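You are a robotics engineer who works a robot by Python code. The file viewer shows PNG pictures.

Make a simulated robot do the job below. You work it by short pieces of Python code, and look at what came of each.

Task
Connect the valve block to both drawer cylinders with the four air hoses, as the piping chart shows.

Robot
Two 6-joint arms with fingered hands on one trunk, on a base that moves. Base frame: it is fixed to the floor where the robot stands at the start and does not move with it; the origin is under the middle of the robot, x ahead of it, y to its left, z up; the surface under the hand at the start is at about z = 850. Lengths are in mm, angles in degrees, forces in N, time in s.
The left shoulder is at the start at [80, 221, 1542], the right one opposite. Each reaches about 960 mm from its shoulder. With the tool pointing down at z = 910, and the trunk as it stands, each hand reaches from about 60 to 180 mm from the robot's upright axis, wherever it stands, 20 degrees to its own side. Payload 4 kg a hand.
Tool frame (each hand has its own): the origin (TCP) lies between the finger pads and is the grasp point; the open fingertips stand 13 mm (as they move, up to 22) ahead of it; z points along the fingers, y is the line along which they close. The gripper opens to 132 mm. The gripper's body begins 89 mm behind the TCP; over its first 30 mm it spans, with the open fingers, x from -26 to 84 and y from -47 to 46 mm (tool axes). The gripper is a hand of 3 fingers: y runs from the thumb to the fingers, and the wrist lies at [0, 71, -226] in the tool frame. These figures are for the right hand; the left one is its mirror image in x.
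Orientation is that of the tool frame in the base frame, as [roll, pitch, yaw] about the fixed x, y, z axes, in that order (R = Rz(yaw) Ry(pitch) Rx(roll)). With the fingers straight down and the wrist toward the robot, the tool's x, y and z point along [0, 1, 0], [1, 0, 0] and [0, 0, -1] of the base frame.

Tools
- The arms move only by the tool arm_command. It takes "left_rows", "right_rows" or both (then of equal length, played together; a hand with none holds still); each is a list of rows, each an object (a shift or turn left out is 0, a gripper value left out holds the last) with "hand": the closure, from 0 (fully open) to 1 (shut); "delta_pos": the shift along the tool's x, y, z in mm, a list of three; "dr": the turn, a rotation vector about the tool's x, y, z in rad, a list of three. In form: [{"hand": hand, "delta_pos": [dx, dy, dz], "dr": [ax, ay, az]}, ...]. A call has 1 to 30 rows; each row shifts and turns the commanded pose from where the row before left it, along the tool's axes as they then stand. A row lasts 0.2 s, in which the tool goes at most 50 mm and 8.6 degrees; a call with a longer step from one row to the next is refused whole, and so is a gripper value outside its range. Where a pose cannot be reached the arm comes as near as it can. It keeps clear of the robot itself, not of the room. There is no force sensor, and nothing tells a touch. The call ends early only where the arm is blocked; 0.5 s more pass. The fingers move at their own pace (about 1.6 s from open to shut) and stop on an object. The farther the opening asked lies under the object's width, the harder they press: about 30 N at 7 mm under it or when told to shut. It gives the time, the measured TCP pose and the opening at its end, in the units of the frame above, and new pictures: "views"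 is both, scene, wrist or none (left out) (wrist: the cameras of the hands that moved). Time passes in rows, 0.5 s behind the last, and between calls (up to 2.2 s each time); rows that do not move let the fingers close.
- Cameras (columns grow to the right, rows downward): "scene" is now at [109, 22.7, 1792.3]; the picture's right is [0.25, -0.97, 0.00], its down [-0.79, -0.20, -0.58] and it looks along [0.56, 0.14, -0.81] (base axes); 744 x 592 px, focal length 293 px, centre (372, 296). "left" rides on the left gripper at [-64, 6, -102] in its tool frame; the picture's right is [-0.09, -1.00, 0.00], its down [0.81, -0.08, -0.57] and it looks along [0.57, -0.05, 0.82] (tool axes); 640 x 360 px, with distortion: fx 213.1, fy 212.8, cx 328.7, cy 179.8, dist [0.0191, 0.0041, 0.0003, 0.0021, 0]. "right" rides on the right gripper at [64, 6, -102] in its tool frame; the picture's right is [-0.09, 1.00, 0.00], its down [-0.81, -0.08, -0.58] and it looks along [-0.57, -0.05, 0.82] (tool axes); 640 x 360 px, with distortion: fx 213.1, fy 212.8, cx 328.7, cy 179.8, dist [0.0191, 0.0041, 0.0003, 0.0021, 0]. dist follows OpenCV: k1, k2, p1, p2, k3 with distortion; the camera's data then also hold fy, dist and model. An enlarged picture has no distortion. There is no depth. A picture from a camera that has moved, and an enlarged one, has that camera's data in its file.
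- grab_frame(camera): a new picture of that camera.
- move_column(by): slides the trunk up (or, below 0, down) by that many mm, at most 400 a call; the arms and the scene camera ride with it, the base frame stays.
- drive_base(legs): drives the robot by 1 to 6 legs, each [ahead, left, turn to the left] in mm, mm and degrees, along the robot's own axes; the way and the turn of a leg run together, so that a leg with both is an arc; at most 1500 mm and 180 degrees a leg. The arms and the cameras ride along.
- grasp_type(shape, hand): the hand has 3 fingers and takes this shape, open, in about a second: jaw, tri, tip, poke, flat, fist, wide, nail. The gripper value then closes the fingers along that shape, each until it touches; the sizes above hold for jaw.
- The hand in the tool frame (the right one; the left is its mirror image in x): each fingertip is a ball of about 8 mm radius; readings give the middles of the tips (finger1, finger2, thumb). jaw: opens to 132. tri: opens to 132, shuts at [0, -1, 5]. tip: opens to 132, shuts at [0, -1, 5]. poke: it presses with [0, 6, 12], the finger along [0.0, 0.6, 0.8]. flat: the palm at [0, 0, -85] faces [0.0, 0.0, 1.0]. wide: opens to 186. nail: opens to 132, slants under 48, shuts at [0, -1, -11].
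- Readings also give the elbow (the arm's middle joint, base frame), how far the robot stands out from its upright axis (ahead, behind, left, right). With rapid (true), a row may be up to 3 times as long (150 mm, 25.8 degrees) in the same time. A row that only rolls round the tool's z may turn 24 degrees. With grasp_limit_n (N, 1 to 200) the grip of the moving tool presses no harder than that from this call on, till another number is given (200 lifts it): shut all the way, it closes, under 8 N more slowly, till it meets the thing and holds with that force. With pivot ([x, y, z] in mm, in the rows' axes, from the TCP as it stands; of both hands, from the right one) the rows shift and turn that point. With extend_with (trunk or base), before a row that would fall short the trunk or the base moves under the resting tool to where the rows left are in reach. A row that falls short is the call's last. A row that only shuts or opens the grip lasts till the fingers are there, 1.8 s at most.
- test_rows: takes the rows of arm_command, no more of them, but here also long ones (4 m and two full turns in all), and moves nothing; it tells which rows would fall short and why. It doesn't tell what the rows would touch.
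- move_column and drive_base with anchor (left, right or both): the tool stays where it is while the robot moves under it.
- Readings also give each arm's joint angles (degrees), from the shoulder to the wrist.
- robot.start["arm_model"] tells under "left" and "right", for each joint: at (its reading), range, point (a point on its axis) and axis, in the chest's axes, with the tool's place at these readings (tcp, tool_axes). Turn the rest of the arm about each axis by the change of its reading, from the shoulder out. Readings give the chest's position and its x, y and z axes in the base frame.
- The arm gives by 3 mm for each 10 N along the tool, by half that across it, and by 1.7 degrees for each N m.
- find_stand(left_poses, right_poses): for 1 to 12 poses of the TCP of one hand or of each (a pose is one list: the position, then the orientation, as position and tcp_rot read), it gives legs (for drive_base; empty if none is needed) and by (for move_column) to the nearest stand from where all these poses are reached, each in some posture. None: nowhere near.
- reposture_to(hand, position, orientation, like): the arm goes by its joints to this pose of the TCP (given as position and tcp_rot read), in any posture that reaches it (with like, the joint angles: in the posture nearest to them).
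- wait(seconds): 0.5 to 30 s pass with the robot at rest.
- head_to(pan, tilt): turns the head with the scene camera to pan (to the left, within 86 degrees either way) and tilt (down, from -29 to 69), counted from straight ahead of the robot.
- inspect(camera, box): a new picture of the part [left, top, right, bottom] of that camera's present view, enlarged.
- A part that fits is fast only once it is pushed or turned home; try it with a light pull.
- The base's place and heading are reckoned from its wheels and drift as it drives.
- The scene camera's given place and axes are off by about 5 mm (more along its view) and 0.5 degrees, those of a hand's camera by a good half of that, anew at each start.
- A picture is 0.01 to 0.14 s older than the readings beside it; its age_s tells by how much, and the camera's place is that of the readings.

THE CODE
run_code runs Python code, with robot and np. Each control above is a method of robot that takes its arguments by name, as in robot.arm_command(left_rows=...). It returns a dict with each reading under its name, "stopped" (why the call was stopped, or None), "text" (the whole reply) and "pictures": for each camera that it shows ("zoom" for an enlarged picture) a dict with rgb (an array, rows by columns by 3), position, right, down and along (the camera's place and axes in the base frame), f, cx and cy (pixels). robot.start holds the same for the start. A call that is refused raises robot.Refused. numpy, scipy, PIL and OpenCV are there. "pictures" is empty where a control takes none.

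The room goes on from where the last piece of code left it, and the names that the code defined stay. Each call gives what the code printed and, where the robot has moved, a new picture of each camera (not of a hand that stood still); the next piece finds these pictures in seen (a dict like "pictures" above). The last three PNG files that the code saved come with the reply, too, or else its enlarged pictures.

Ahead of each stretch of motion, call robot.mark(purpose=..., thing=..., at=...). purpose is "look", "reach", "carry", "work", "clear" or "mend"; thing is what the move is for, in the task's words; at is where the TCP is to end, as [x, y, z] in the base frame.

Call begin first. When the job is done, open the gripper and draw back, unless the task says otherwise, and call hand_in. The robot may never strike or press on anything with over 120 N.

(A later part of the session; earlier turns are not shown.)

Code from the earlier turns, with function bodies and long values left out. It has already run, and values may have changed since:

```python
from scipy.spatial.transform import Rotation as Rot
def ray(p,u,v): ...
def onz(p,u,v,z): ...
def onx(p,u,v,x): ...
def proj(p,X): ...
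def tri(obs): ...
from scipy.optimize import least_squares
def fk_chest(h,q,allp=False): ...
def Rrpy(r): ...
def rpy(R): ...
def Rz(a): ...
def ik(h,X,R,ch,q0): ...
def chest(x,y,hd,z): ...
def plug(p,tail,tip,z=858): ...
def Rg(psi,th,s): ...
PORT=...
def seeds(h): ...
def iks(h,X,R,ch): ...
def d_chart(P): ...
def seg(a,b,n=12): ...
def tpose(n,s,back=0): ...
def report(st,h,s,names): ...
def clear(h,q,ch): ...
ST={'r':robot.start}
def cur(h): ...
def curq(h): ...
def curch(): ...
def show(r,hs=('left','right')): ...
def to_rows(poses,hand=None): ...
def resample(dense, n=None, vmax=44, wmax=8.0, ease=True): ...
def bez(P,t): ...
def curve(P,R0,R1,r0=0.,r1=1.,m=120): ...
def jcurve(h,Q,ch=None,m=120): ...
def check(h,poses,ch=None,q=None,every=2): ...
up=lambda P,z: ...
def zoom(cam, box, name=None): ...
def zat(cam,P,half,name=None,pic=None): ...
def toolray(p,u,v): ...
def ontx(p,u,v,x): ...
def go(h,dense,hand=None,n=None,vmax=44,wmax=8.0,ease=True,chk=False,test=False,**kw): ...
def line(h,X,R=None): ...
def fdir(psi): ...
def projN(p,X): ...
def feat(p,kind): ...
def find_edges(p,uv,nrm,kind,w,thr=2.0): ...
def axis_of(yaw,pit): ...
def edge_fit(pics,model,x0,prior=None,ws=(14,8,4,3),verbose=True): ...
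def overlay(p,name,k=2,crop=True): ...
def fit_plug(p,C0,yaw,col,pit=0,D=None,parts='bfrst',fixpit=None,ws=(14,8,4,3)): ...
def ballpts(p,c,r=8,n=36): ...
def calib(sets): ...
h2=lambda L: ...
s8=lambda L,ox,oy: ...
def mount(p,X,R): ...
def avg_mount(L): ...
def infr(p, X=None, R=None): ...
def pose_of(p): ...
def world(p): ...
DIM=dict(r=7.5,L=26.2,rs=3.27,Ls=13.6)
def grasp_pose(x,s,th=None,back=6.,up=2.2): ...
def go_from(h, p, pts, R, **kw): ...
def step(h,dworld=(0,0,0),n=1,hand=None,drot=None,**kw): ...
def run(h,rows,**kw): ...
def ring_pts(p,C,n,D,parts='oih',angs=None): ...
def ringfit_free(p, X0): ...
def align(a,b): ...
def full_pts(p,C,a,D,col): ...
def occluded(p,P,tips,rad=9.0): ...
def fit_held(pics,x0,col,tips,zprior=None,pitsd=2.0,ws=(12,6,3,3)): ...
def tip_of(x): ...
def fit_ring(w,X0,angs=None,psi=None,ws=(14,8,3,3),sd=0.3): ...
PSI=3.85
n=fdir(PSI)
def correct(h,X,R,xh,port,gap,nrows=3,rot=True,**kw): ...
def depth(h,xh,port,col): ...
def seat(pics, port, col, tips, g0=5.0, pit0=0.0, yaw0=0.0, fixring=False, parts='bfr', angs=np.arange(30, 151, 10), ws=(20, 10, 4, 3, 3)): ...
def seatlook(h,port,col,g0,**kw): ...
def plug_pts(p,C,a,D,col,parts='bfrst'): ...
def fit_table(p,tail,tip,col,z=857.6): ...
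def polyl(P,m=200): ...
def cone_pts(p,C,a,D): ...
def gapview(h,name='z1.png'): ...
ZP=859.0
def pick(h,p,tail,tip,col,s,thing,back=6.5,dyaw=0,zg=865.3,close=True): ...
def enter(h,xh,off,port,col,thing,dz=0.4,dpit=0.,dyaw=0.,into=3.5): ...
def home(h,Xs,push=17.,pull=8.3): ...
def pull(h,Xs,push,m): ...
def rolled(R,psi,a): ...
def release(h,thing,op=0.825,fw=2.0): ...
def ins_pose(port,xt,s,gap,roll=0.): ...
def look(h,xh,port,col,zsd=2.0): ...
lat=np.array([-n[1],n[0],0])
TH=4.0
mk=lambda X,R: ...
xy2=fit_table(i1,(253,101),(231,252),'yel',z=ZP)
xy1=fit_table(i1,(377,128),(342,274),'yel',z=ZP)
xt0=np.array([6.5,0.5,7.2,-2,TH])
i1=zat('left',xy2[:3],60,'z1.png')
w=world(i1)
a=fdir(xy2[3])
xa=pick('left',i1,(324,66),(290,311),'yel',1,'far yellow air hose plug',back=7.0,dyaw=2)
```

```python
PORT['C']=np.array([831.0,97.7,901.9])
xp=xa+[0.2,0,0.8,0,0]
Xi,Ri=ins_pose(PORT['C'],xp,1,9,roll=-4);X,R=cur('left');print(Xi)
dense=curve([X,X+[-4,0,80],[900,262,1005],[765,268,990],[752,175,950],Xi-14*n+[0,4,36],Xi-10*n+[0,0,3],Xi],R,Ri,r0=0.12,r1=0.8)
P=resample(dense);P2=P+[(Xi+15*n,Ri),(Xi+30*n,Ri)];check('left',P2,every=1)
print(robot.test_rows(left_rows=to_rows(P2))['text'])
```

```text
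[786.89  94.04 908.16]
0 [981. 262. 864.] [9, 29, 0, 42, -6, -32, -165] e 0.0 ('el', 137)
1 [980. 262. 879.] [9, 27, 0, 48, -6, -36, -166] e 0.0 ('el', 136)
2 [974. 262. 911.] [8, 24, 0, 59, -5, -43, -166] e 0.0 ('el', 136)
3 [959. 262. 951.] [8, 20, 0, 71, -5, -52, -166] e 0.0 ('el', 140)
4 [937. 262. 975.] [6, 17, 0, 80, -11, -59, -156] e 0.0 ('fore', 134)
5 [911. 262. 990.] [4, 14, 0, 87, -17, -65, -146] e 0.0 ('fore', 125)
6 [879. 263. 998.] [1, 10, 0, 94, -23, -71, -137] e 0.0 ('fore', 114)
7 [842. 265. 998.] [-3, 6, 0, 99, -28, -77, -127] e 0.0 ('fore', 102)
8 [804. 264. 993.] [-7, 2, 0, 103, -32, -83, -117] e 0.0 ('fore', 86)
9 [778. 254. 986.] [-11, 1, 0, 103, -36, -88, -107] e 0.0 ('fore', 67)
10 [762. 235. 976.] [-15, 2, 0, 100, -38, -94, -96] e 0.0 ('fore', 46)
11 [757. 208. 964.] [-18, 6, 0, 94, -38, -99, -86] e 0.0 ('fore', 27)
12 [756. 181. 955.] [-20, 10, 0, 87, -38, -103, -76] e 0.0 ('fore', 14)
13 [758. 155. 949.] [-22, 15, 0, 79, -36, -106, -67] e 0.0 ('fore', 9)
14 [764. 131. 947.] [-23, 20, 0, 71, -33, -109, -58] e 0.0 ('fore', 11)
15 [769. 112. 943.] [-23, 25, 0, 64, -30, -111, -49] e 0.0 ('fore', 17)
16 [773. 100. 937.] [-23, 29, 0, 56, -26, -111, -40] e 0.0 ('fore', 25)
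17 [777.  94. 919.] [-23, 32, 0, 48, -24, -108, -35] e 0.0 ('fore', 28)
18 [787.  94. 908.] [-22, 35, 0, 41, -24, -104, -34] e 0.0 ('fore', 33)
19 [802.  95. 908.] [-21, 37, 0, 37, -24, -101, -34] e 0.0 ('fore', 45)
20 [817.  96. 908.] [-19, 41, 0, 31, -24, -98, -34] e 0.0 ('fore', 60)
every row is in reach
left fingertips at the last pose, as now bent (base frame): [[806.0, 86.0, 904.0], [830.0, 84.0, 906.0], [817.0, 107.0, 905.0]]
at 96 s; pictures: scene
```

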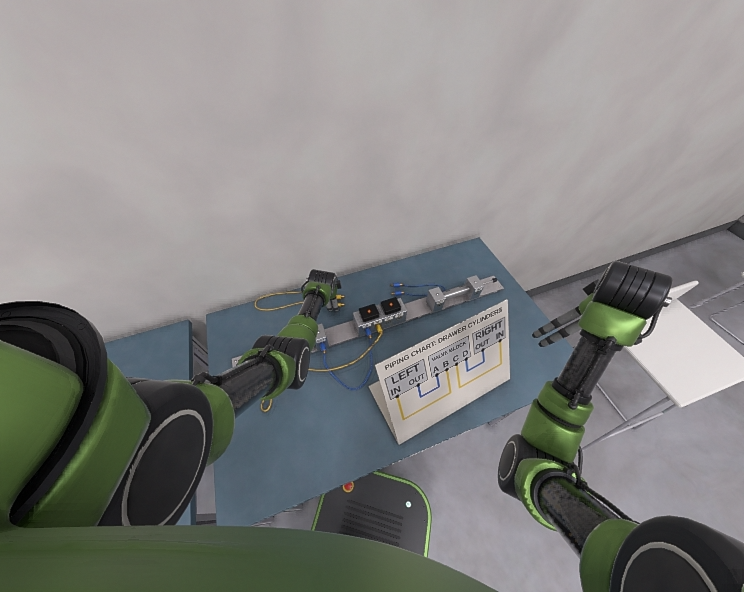

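```python
dense=curve([X,X+[-4,0,80],[900,262,1005],[775,268,995],[772,175,964],Xi-9*n+[0,4,38],Xi-8*n+[0,0,3],Xi],R,Ri,r0=0.12,r1=0.82)
P=resample(dense,vmax=40);check('left',P[9:],q=[-11,1,0,103,-36,-88,-107],every=1)
t=robot.test_rows(left_rows=to_rows(P));print(t['text'])
if 'every row is in reach' in t['text']:
    robot.mark(purpose='carry',thing='far yellow air hose plug to valve port C',at=Xi.tolist())
    run('left',to_rows(P))
    xb,pp,X,R,off=look('left',xp,PORT['C'],'yel')
    s1=zoom('scene',[245,270,430,420],'z3.png')
```

```text
0 [787. 253. 991.] [-10, 2, 0, 103, -35, -88, -109] e 0.0 ('fore', 72)
1 [775. 233. 983.] [-14, 4, 0, 99, -37, -93, -98] e 0.0 ('fore', 53)
2 [773. 205. 974.] [-17, 8, 0, 93, -38, -98, -88] e 0.0 ('fore', 35)
3 [773. 177. 966.] [-19, 12, 0, 85, -38, -102, -79] e 0.0 ('fore', 22)
4 [774. 150. 958.] [-21, 17, 0, 78, -36, -106, -69] e 0.0 ('fore', 16)
5 [776. 126. 952.] [-22, 22, 0, 70, -34, -108, -59] e 0.0 ('fore', 17)
6 [777. 108. 945.] [-23, 26, 0, 62, -30, -110, -49] e 0.0 ('fore', 22)
7 [778.  98. 936.] [-23, 30, 0, 55, -26, -110, -40] e 0.0 ('fore', 28)
8 [779.  94. 919.] [-22, 32, 0, 47, -24, -107, -35] e 0.0 ('fore', 29)
9 [787.  94. 908.] [-22, 35, 0, 41, -24, -104, -34] e 0.0 ('fore', 33)
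every row is in reach
left fingertips at the last pose, as now bent (base frame): [[776.0, 84.0, 904.0], [800.0, 82.0, 906.0], [787.0, 105.0, 906.0]]
t 99.8 stopped None base [245.2, 341.1, -30.6] chest [247.9, 338.1, 1541.8]
  left [786.2, 92.1, 908.2] [175.8, -4.6, 2.0] w 8.4 q [-22.1, 33.6, 0.0, 44.0, -23.8, -104.7, -34.1] tips [[-11.7, 9.8, 4.8], [11.7, 12.6, 6.0], [-0.6, -13.4, 2.9]]
edges [44, 42] of [55, 55] med res 0.76
edges [44, 42] of [55, 55] med res 0.47
edges [60] of [60] med res 0.27
held [ 8.36 -1.61  7.8  -3.49  2.22] tip [34.8  -3.22  8.82]
ring [830.23  97.39 901.09   3.85  -0.08] 30
port - tip (ahead,left,up) [ 8.42  0.4  -1.43] axis yaw,pitch 1.5158282140382524 2.168598909320187
at 100 s; pictures: scene, left, z2.png, z1.png, z3.png
```

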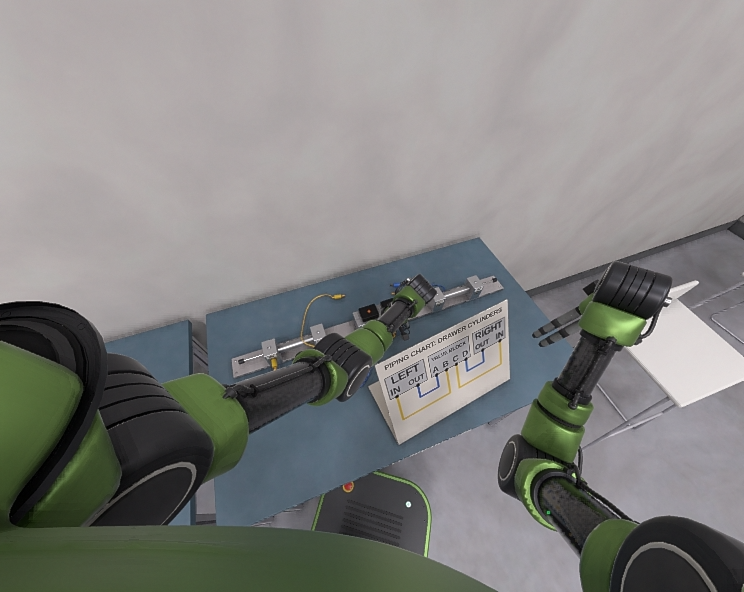

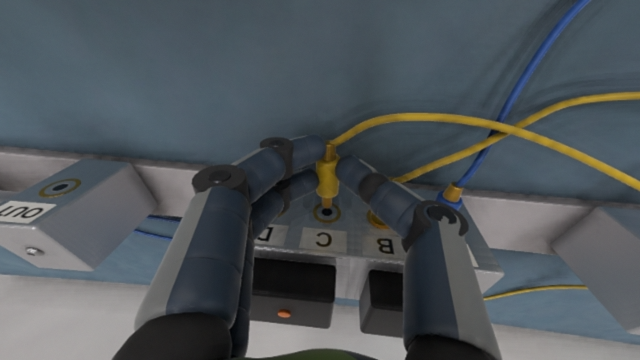

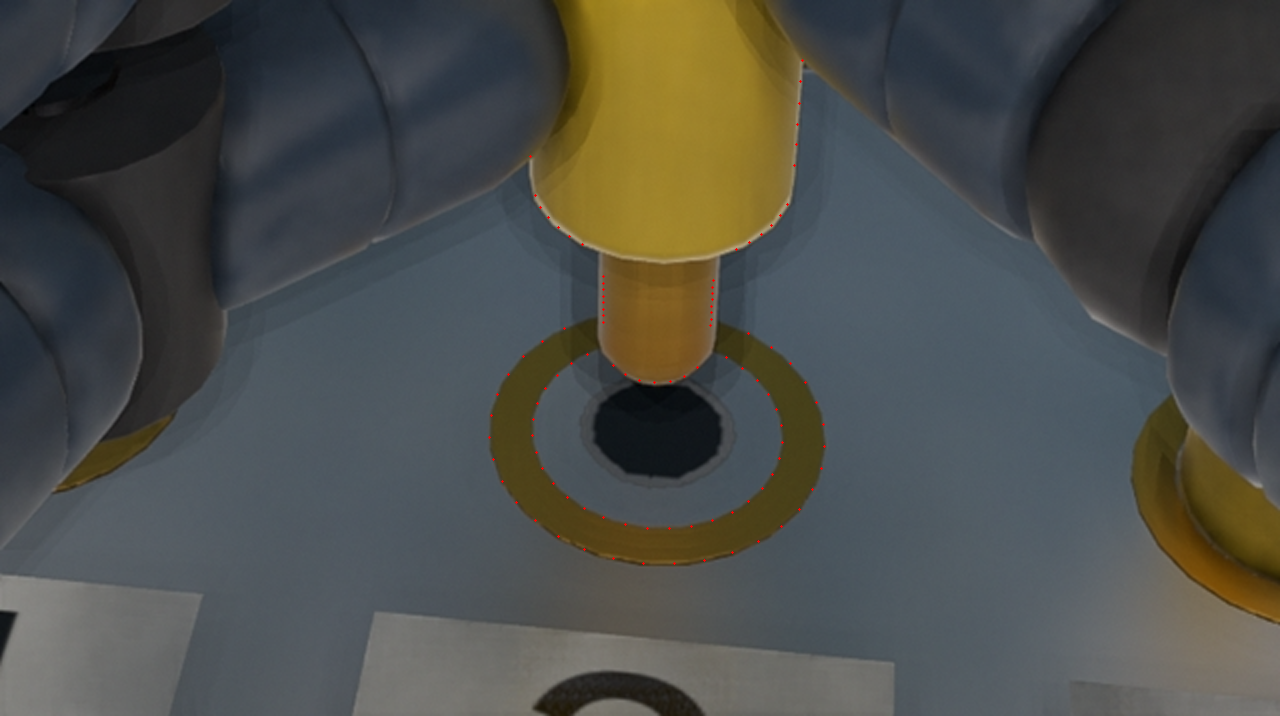

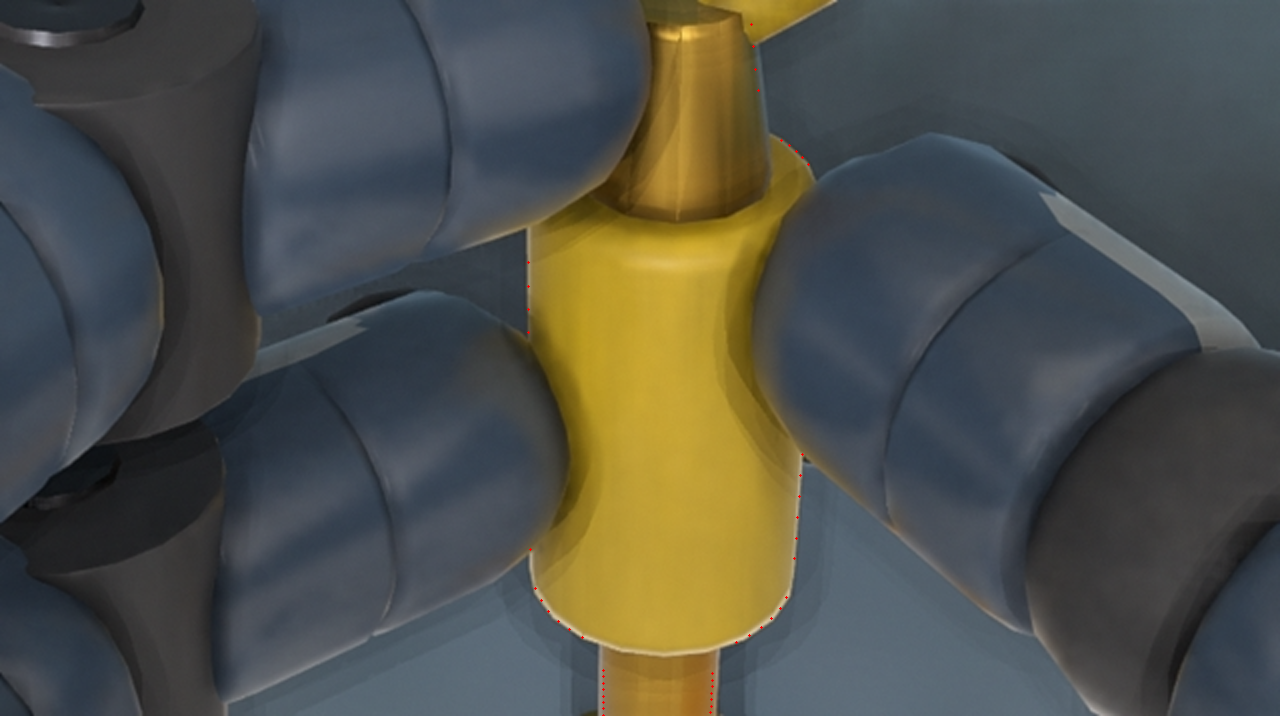

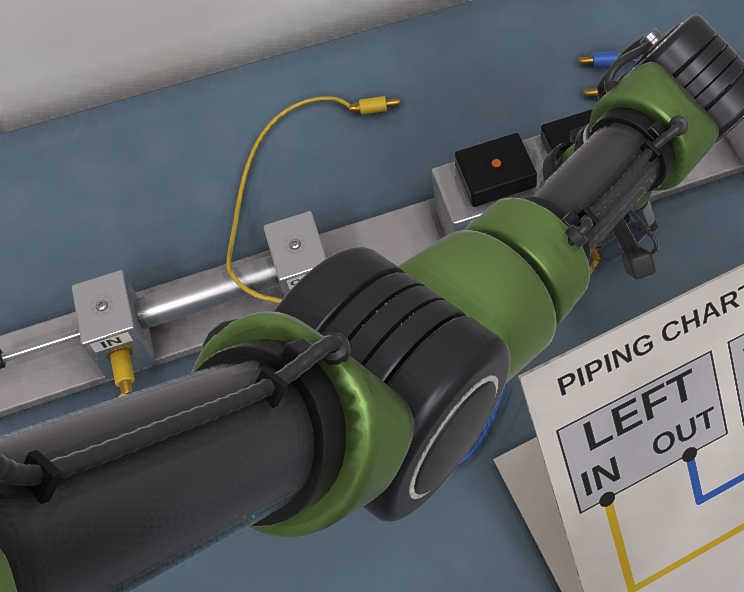

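```python
Xs=enter('left',xb,off,pp,'yel','far yellow air hose plug into valve port C',dz=0.2,dpit=1.0,dyaw=-1.3)
```

```text
t 101.1 stopped None base [245.2, 341.1, -30.6] chest [247.4, 338.2, 1541.8]
  left [798.4, 94.3, 908.6] [175.6, -3.7, 1.0] w 8.0 q [-20.9, 35.6, 0.0, 40.4, -24.0, -102.7, -36.1] tips [[-11.7, 9.8, 4.8], [12.1, 11.2, 6.4], [-0.6, -13.4, 2.9]]
moved 11.850503728902439 of 11.919416440105586
at 101 s; pictures: scene, left, z1.png
```

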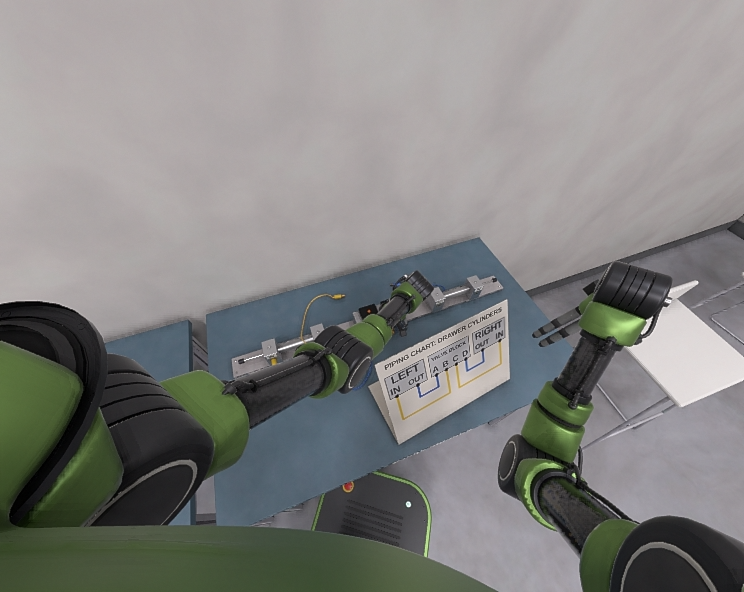

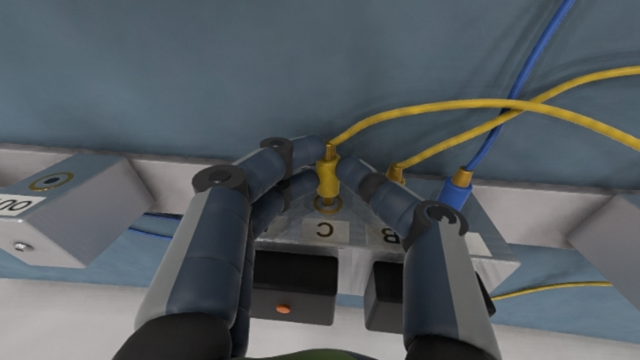

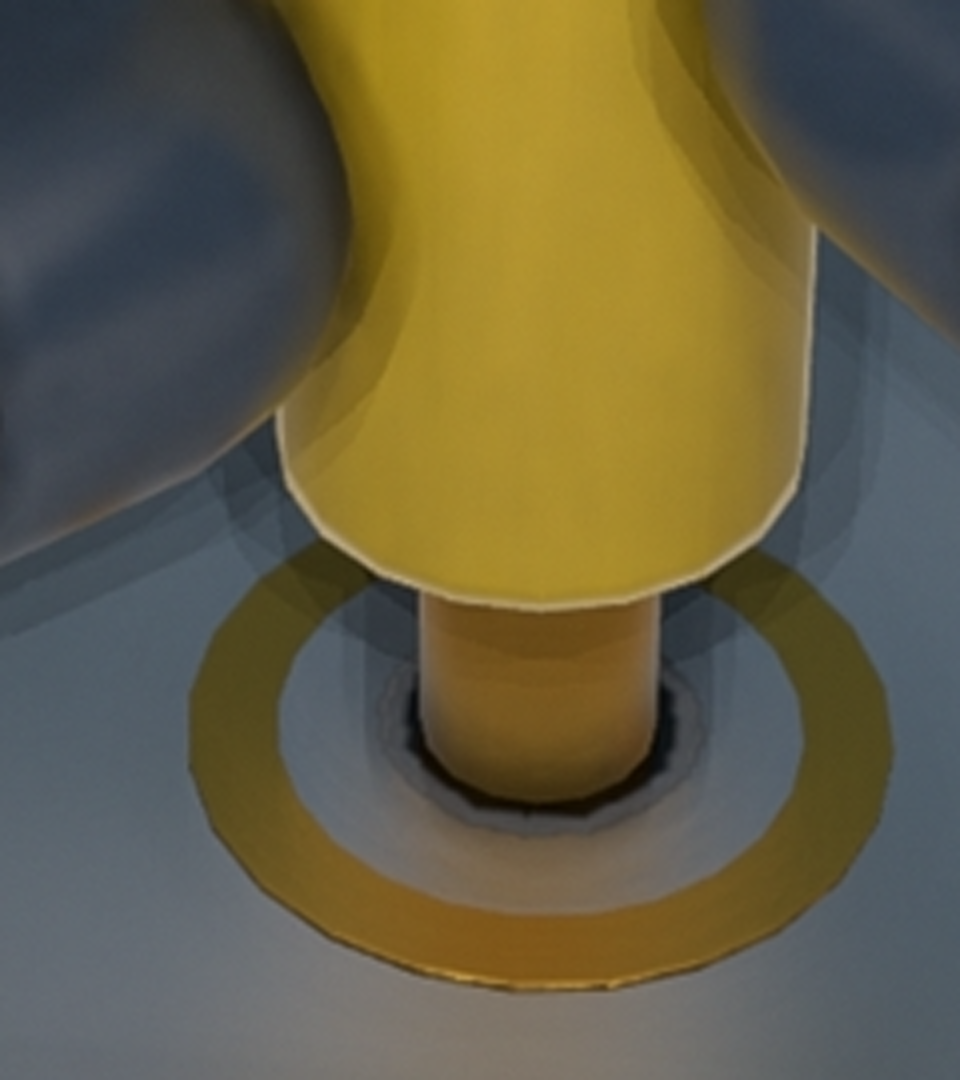

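```python
m=home('left',Xs,17.7)
```

```text
t 102.6 stopped None base [245.1, 341.1, -30.6] chest [245.7, 337.1, 1542.6]
  left [812.8, 94.5, 911.6] [175.6, -3.4, 0.8] w 7.7 q [-19.4, 39.2, 0.0, 34.1, -24.2, -99.7, -36.4] tips [[-11.6, 9.1, 4.8], [11.7, 8.7, 3.8], [-0.3, -11.7, 2.9]]
moved 15.012995035055065 of 17.7
at 103 s; pictures: scene, left, z1.png
```

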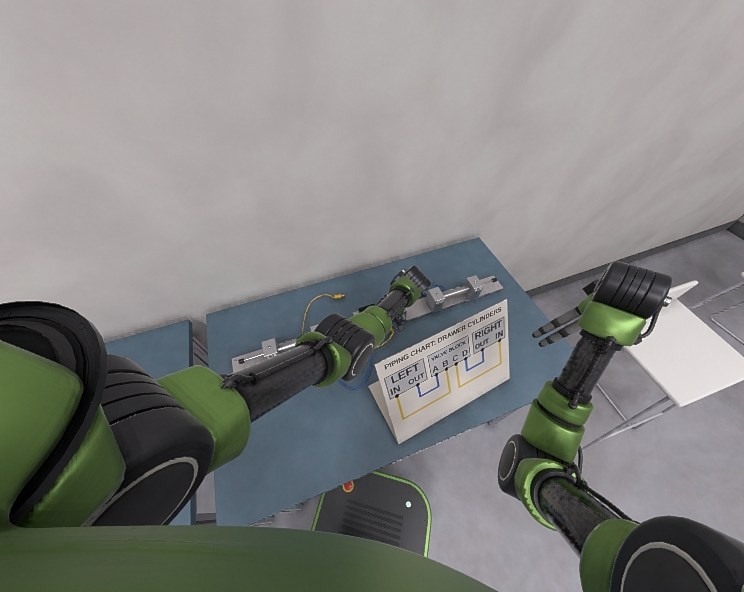

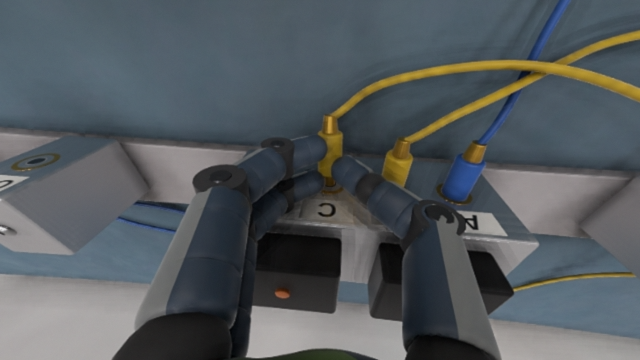

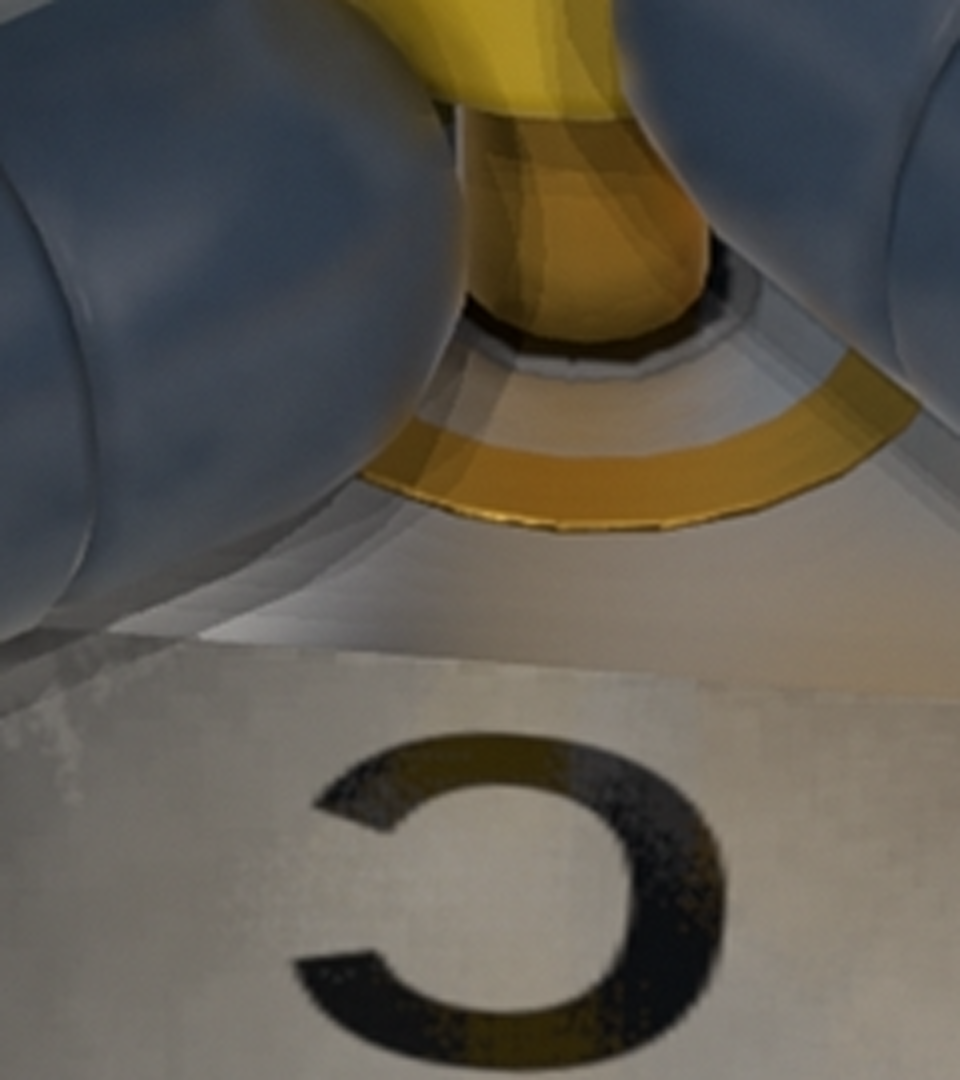

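```python
f1=zoom('left',[275,105,382,165],'z1.png');f2=zoom('left',[275,148,382,208],'z2.png');f3=zoom('left',[260,100,500,235],'z3.png')
print(f1['f'],f2['f'])
```

```text
1274.3 1272.6
at 103 s; pictures: z1.png, z2.png, z3.png
```

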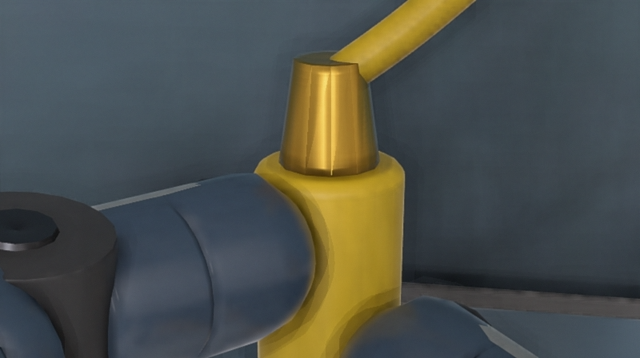

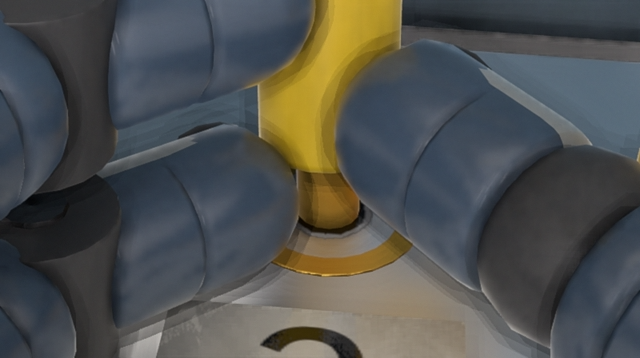

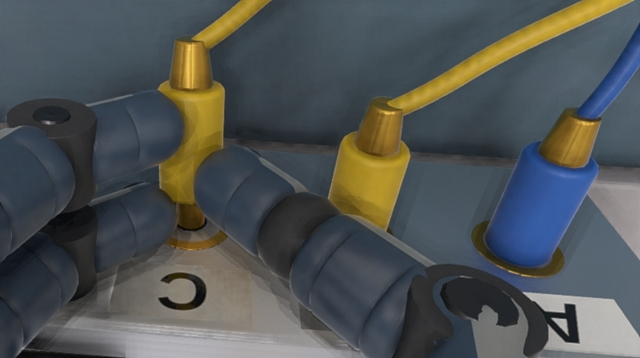

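```python
w1,w2=world(f1),world(f2);X,R=pose_of(f2);n=fdir(PSI)
C=fit_ring(w2,onx(w2,331,211,830.5),angs=np.arange(45,136,7.5),ws=(12,6,3,3))[:3];print('ring',C,'stored',pp,'proj',projN(w2,[pp]))
def onplane(p,u,v,P0,nn):
    o,d=ray(p,u,v);return o+d*((P0-o)@nn)/(d@nn)
C=onplane(w2,*projN(w2,[C])[0],pp,n);print(C)
# hand-picked outline points: front rim top, cone base top, cone end top, rear rim sides
def mod(x):
    a=axis_of(PSI+x[1],x[2]);F=C+[0,0,x[3]]-a*x[0];up=np.cross(a,np.cross([0,0,1.],a));up/=np.linalg.norm(up);l=np.cross(up,a)
    return [(w2,F-a*0.4+up*7.2,(322,173)),(w1,F-a*DIM['L']+up*DIM['c0'],(329,176)),(w1,F-a*(DIM['L']+10)+up*3.3,(325,67)),(w1,F-a*(DIM['L']-.9)+l*7.45,(405,177)),(w1,F-a*(DIM['L']-.9)-l*7.45,(254,176))]
f_=lambda x:np.r_[np.concatenate([projN(w,[P])[0]-uv for w,P,uv in mod(x)]),x[3]/0.2]
s=least_squares(f_,[10.5,0,5,0]);print('gap,yaw,pitch,dz',s.x,s.fun)
a=axis_of(PSI+s.x[1],s.x[2]);c=C-a*(s.x[0]+13.1);print('in tool',R.T@(c-X),R.T@a,'TCP to face',(C-X)@n)
```

```text
edges [22] of [26] med res 0.23
ring [825.33  96.97 907.8 ] stored [830.23  97.39 901.09] proj [[331.93 205.89]]
[830.25  97.04 901.77]
gap,yaw,pitch,dz [ 7.6   2.87 13.16  0.24] [ 1.42 -1.06 -3.23  0.91  2.01  2.09 -2.05 -0.34  1.98 -2.06  1.2 ]
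in tool [-4.19 -1.85 14.16] [ 0.98 -0.09 -0.18] TCP to face 16.87427520760738
at 103 s; pictures: none, as the robot has not moved
```

```python
X,R=cur('left')
robot.mark(purpose='mend',thing='far yellow air hose plug in valve port C',at=(X-12.6*n+[0,0,-7]).tolist())
run('left',step('left',-3*n)+step('left',hand=0.86)+step('left',-12.3*n+[0,0,-4]+0.8*lat,n=2))
f1=zoom('left',[275,128,382,188],'z1.png');f2=zoom('left',[275,165,382,225],'z2.png')
```

```text
t 104.9 stopped None base [245.2, 341.1, -30.6] chest [247.6, 338.2, 1542.4]
  left [800.6, 94.4, 904.5] [175.6, -3.7, 1.0] w 17.7 q [-20.6, 36.4, 0.0, 38.2, -24.0, -101.2, -35.8] tips [[-11.7, 15.6, 5.5], [12.2, 14.9, 5.2], [-0.3, -15.1, 2.3]]
at 105 s; pictures: scene, left, z1.png, z2.png
```

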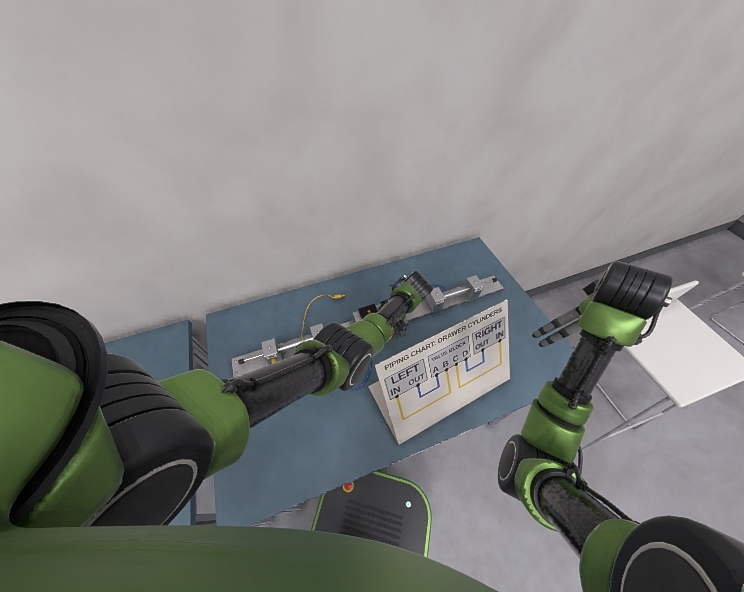

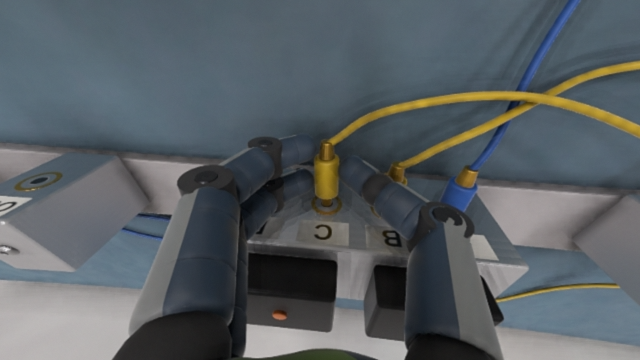

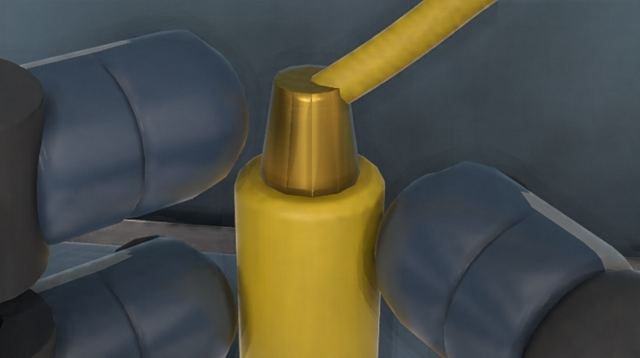

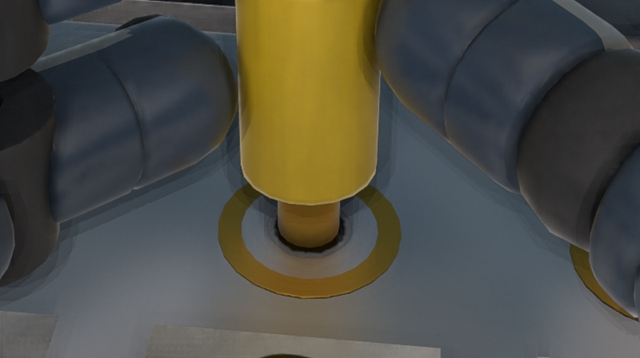

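```python
s=seat([f1,f2],pp,'yel',ST['r']['left_fingertips'],9.0,pit0=7,yaw0=2,angs=np.arange(-20,201,10),ws=(16,10,4,3,3))
```

```text
edges [46] of [46] med res 0.25
edges [35, 28] of [52, 52] med res 0.24
gap,yaw,pitch,dy,dz [ 8.97  1.81  4.25 -0.15 -0.02] ring [830.57  97.74 902.26] in tool [ 6.83 -0.74  4.77] TCP to face 29.1289948863638
at 105 s; pictures: z1.png, z2.png
```

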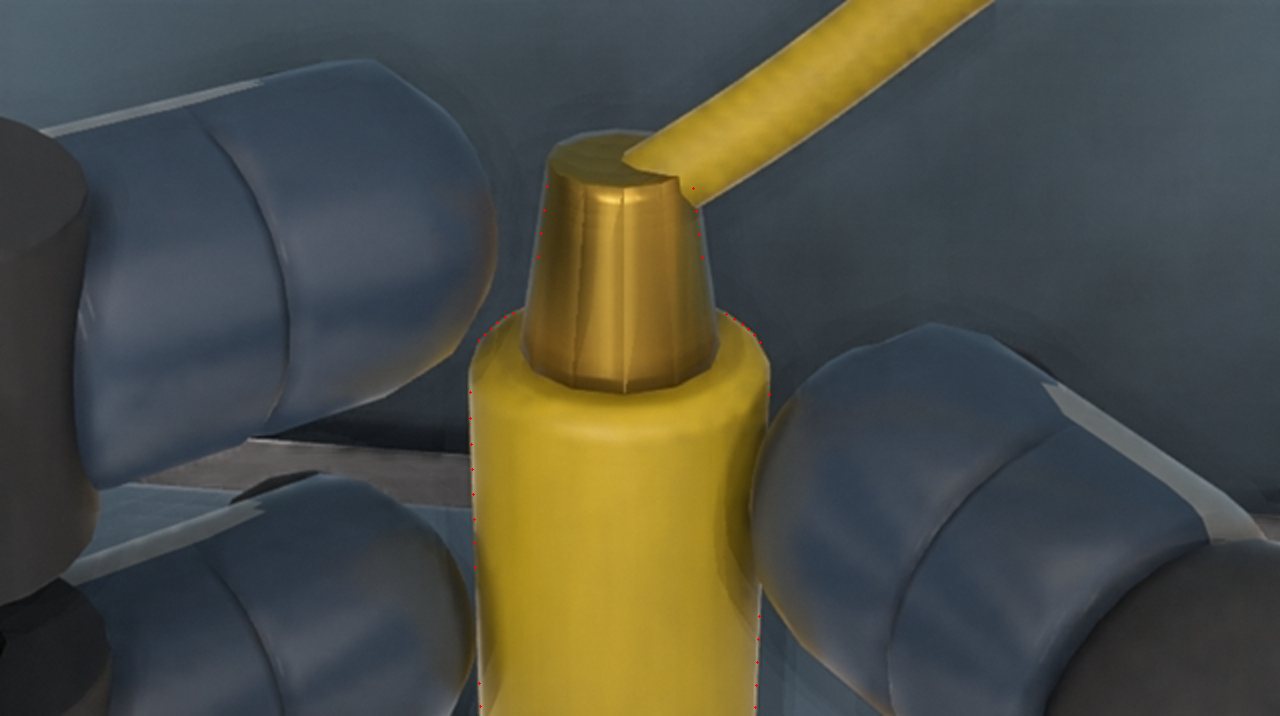

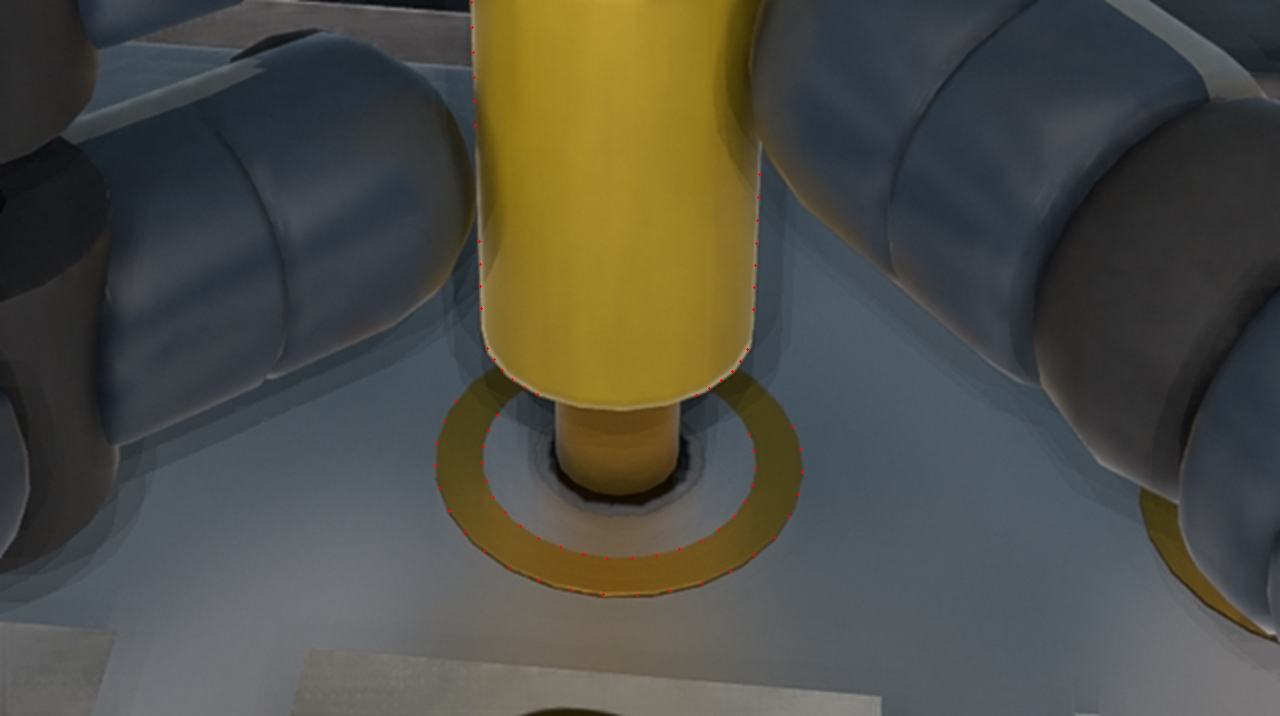

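```python
Xs=pose_of(f2)[0]
robot.mark(purpose='work',thing='far yellow air hose plug into valve port C',at=(Xs+9*n).tolist())
run('left',step('left',hand=1.0)+step('left')+step('left',1.0*n+[0,0,1.2]+0.5*lat)+step('left',6*n,n=2))
p=gapview('left');print('moved',(pose_of(p)[0]-Xs)@n,'of 7')
```

```text
t 106.6 stopped None base [245.1, 341.1, -30.6] chest [247.5, 336.9, 1542.2]
  left [804.1, 97.1, 905.1] [175.7, -3.4, 0.8] w 8.9 q [-20.1, 37.2, 0.0, 36.9, -24.0, -100.8, -36.3] tips [[-11.4, 8.7, 6.0], [12.0, 12.2, 5.5], [-0.5, -11.2, 2.2]]
moved 3.105294286574137 of 7
at 107 s; pictures: scene, left, z1.png
```

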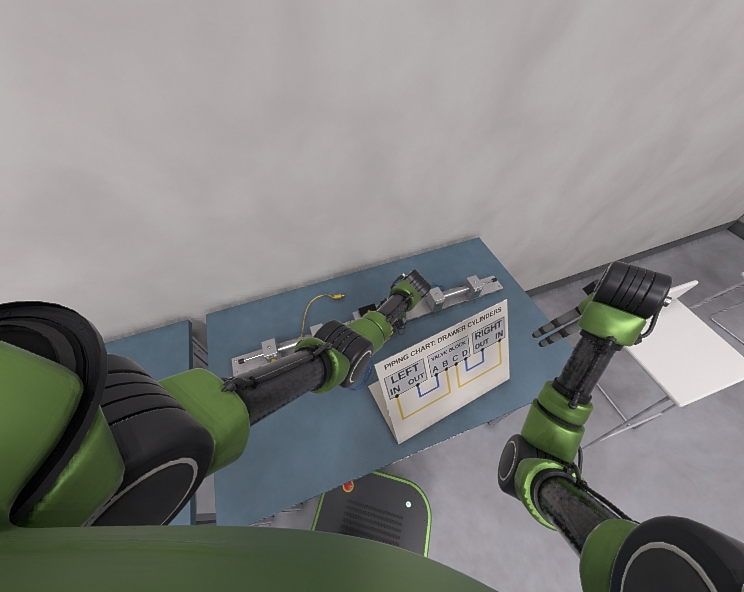

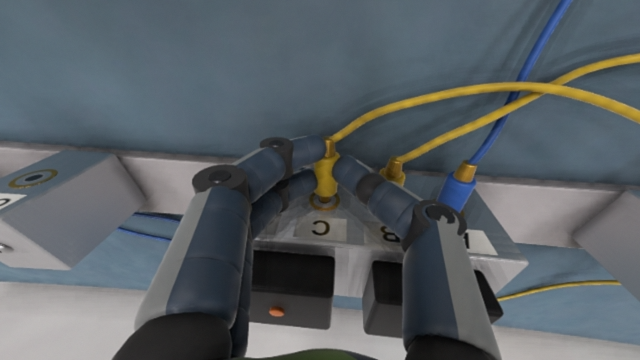

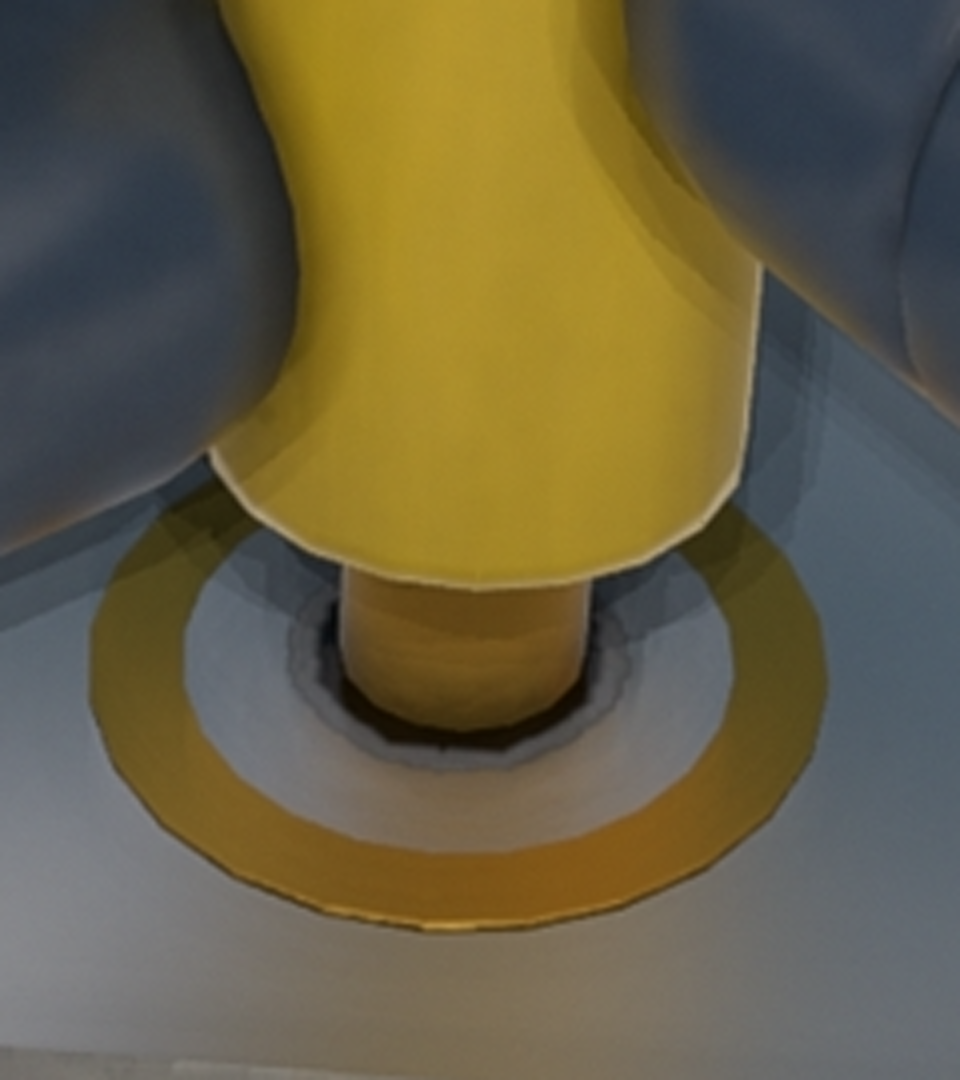

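```python
f1=zoom('left',[275,128,382,188]);f2=zoom('left',[275,165,382,225])
s=seat([f1,f2],pp,'yel',ST['r']['left_fingertips'],8.0,pit0=3,yaw0=0,angs=np.arange(-20,201,10),ws=(16,10,4,3,3))
f3=zoom('left',[370,150,500,223],'z3.png')
```

```text
edges [46] of [46] med res 0.29
edges [14, 17] of [27, 27] med res 0.15
gap,yaw,pitch,dy,dz [ 7.6  -0.95  5.2   0.07 -0.03] ring [830.93  97.53 901.58] in tool [ 5.45 -0.35  5.74] TCP to face 26.371920089695074
at 107 s; pictures: z1.png, z2.png, z3.png
```

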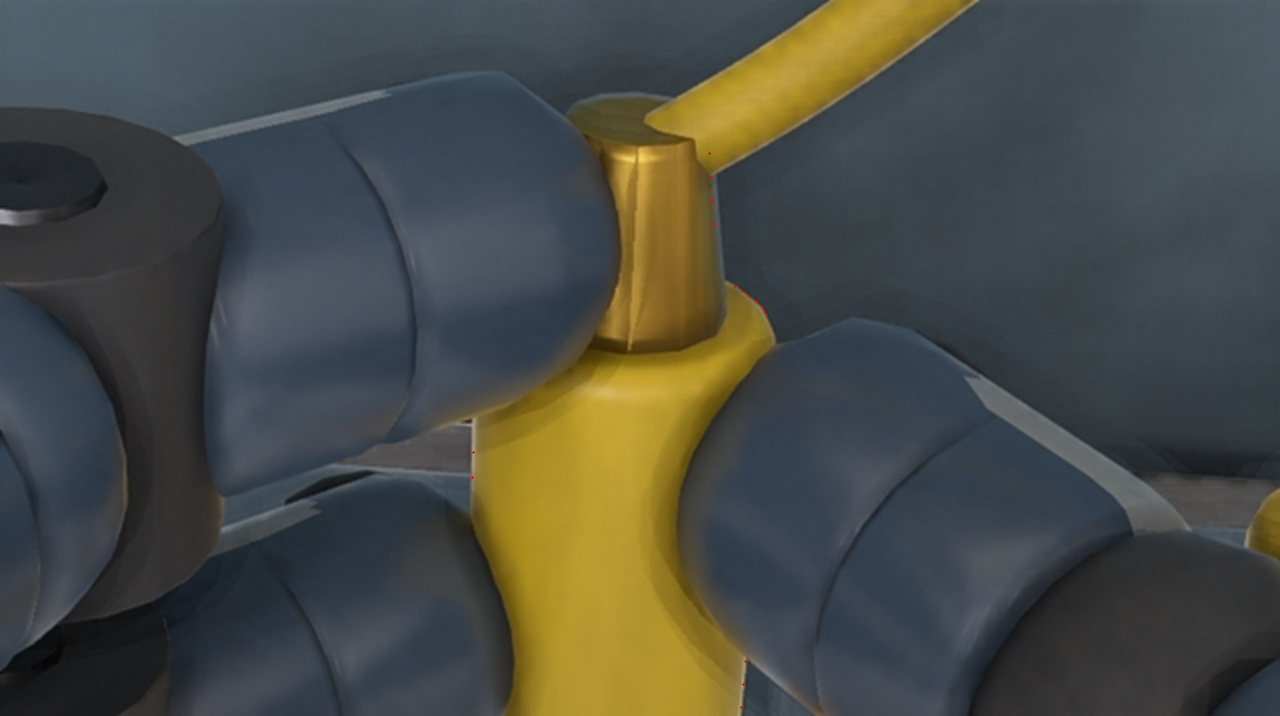

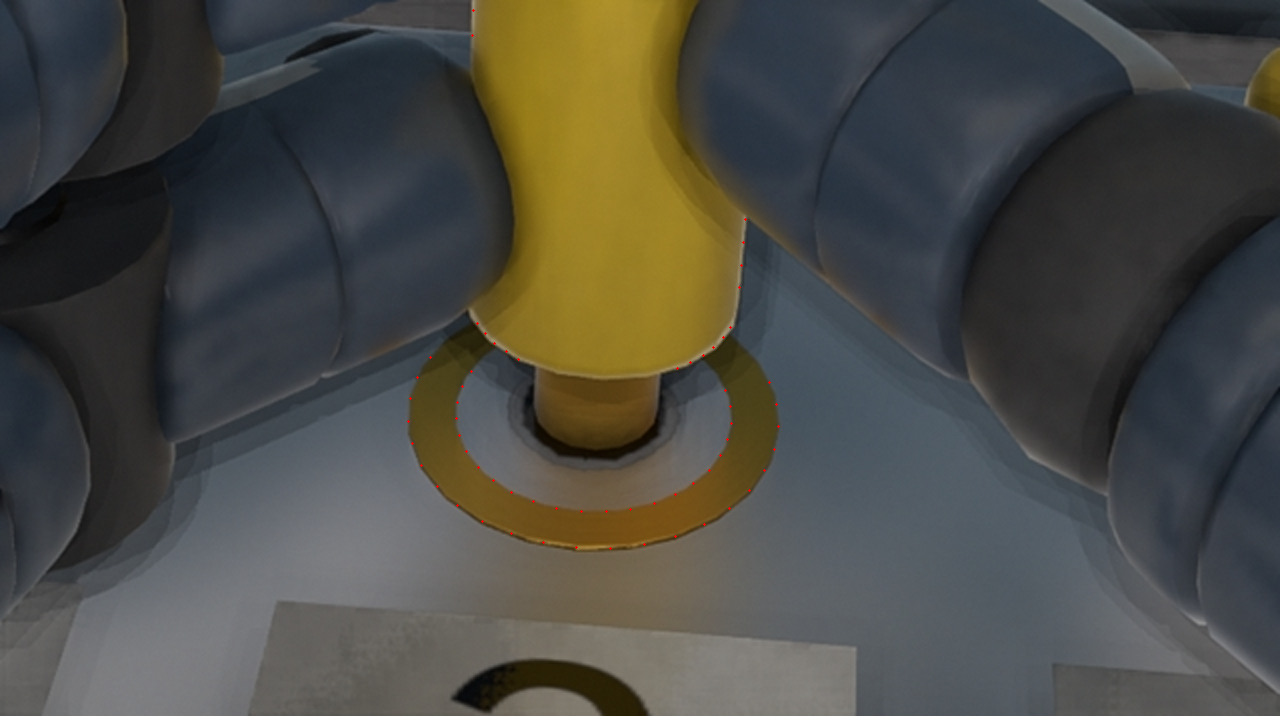

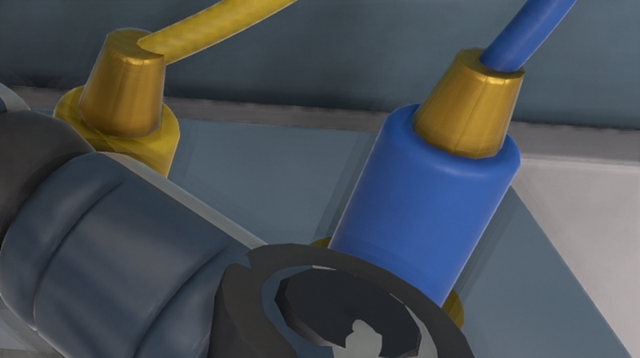

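```python
X,R=pose_of(f2);C=np.array([830.9,97.5,901.6])
dR=Rot.from_rotvec(np.radians(2.2)*lat).as_matrix();X1=C+dR@(X-C)+[0,0,1.2]-0.3*lat;R1=dR@R
Xs=X.copy()
run('left',to_rows([(X,R),(X1-1.0*n,R1),(X1+2*n,R1),(X1+5*n,R1)]))
p=gapview('left');print('moved',(pose_of(p)[0]-Xs)@n,'of 5 (+3.9)')
```

```text
t 107.5 stopped None base [245.1, 341.1, -30.6] chest [244.9, 337.3, 1543.0]
  left [807.6, 96.8, 907.8] [175.9, -1.1, 0.7] w 8.7 q [-19.1, 40.1, 0.0, 32.0, -23.0, -99.8, -37.6] tips [[-11.4, 8.7, 6.0], [12.4, 12.1, 6.4], [-0.5, -11.2, 2.2]]
moved 3.5859774513975307 of 5 (+3.9)
at 107 s; pictures: scene, left, z1.png
```

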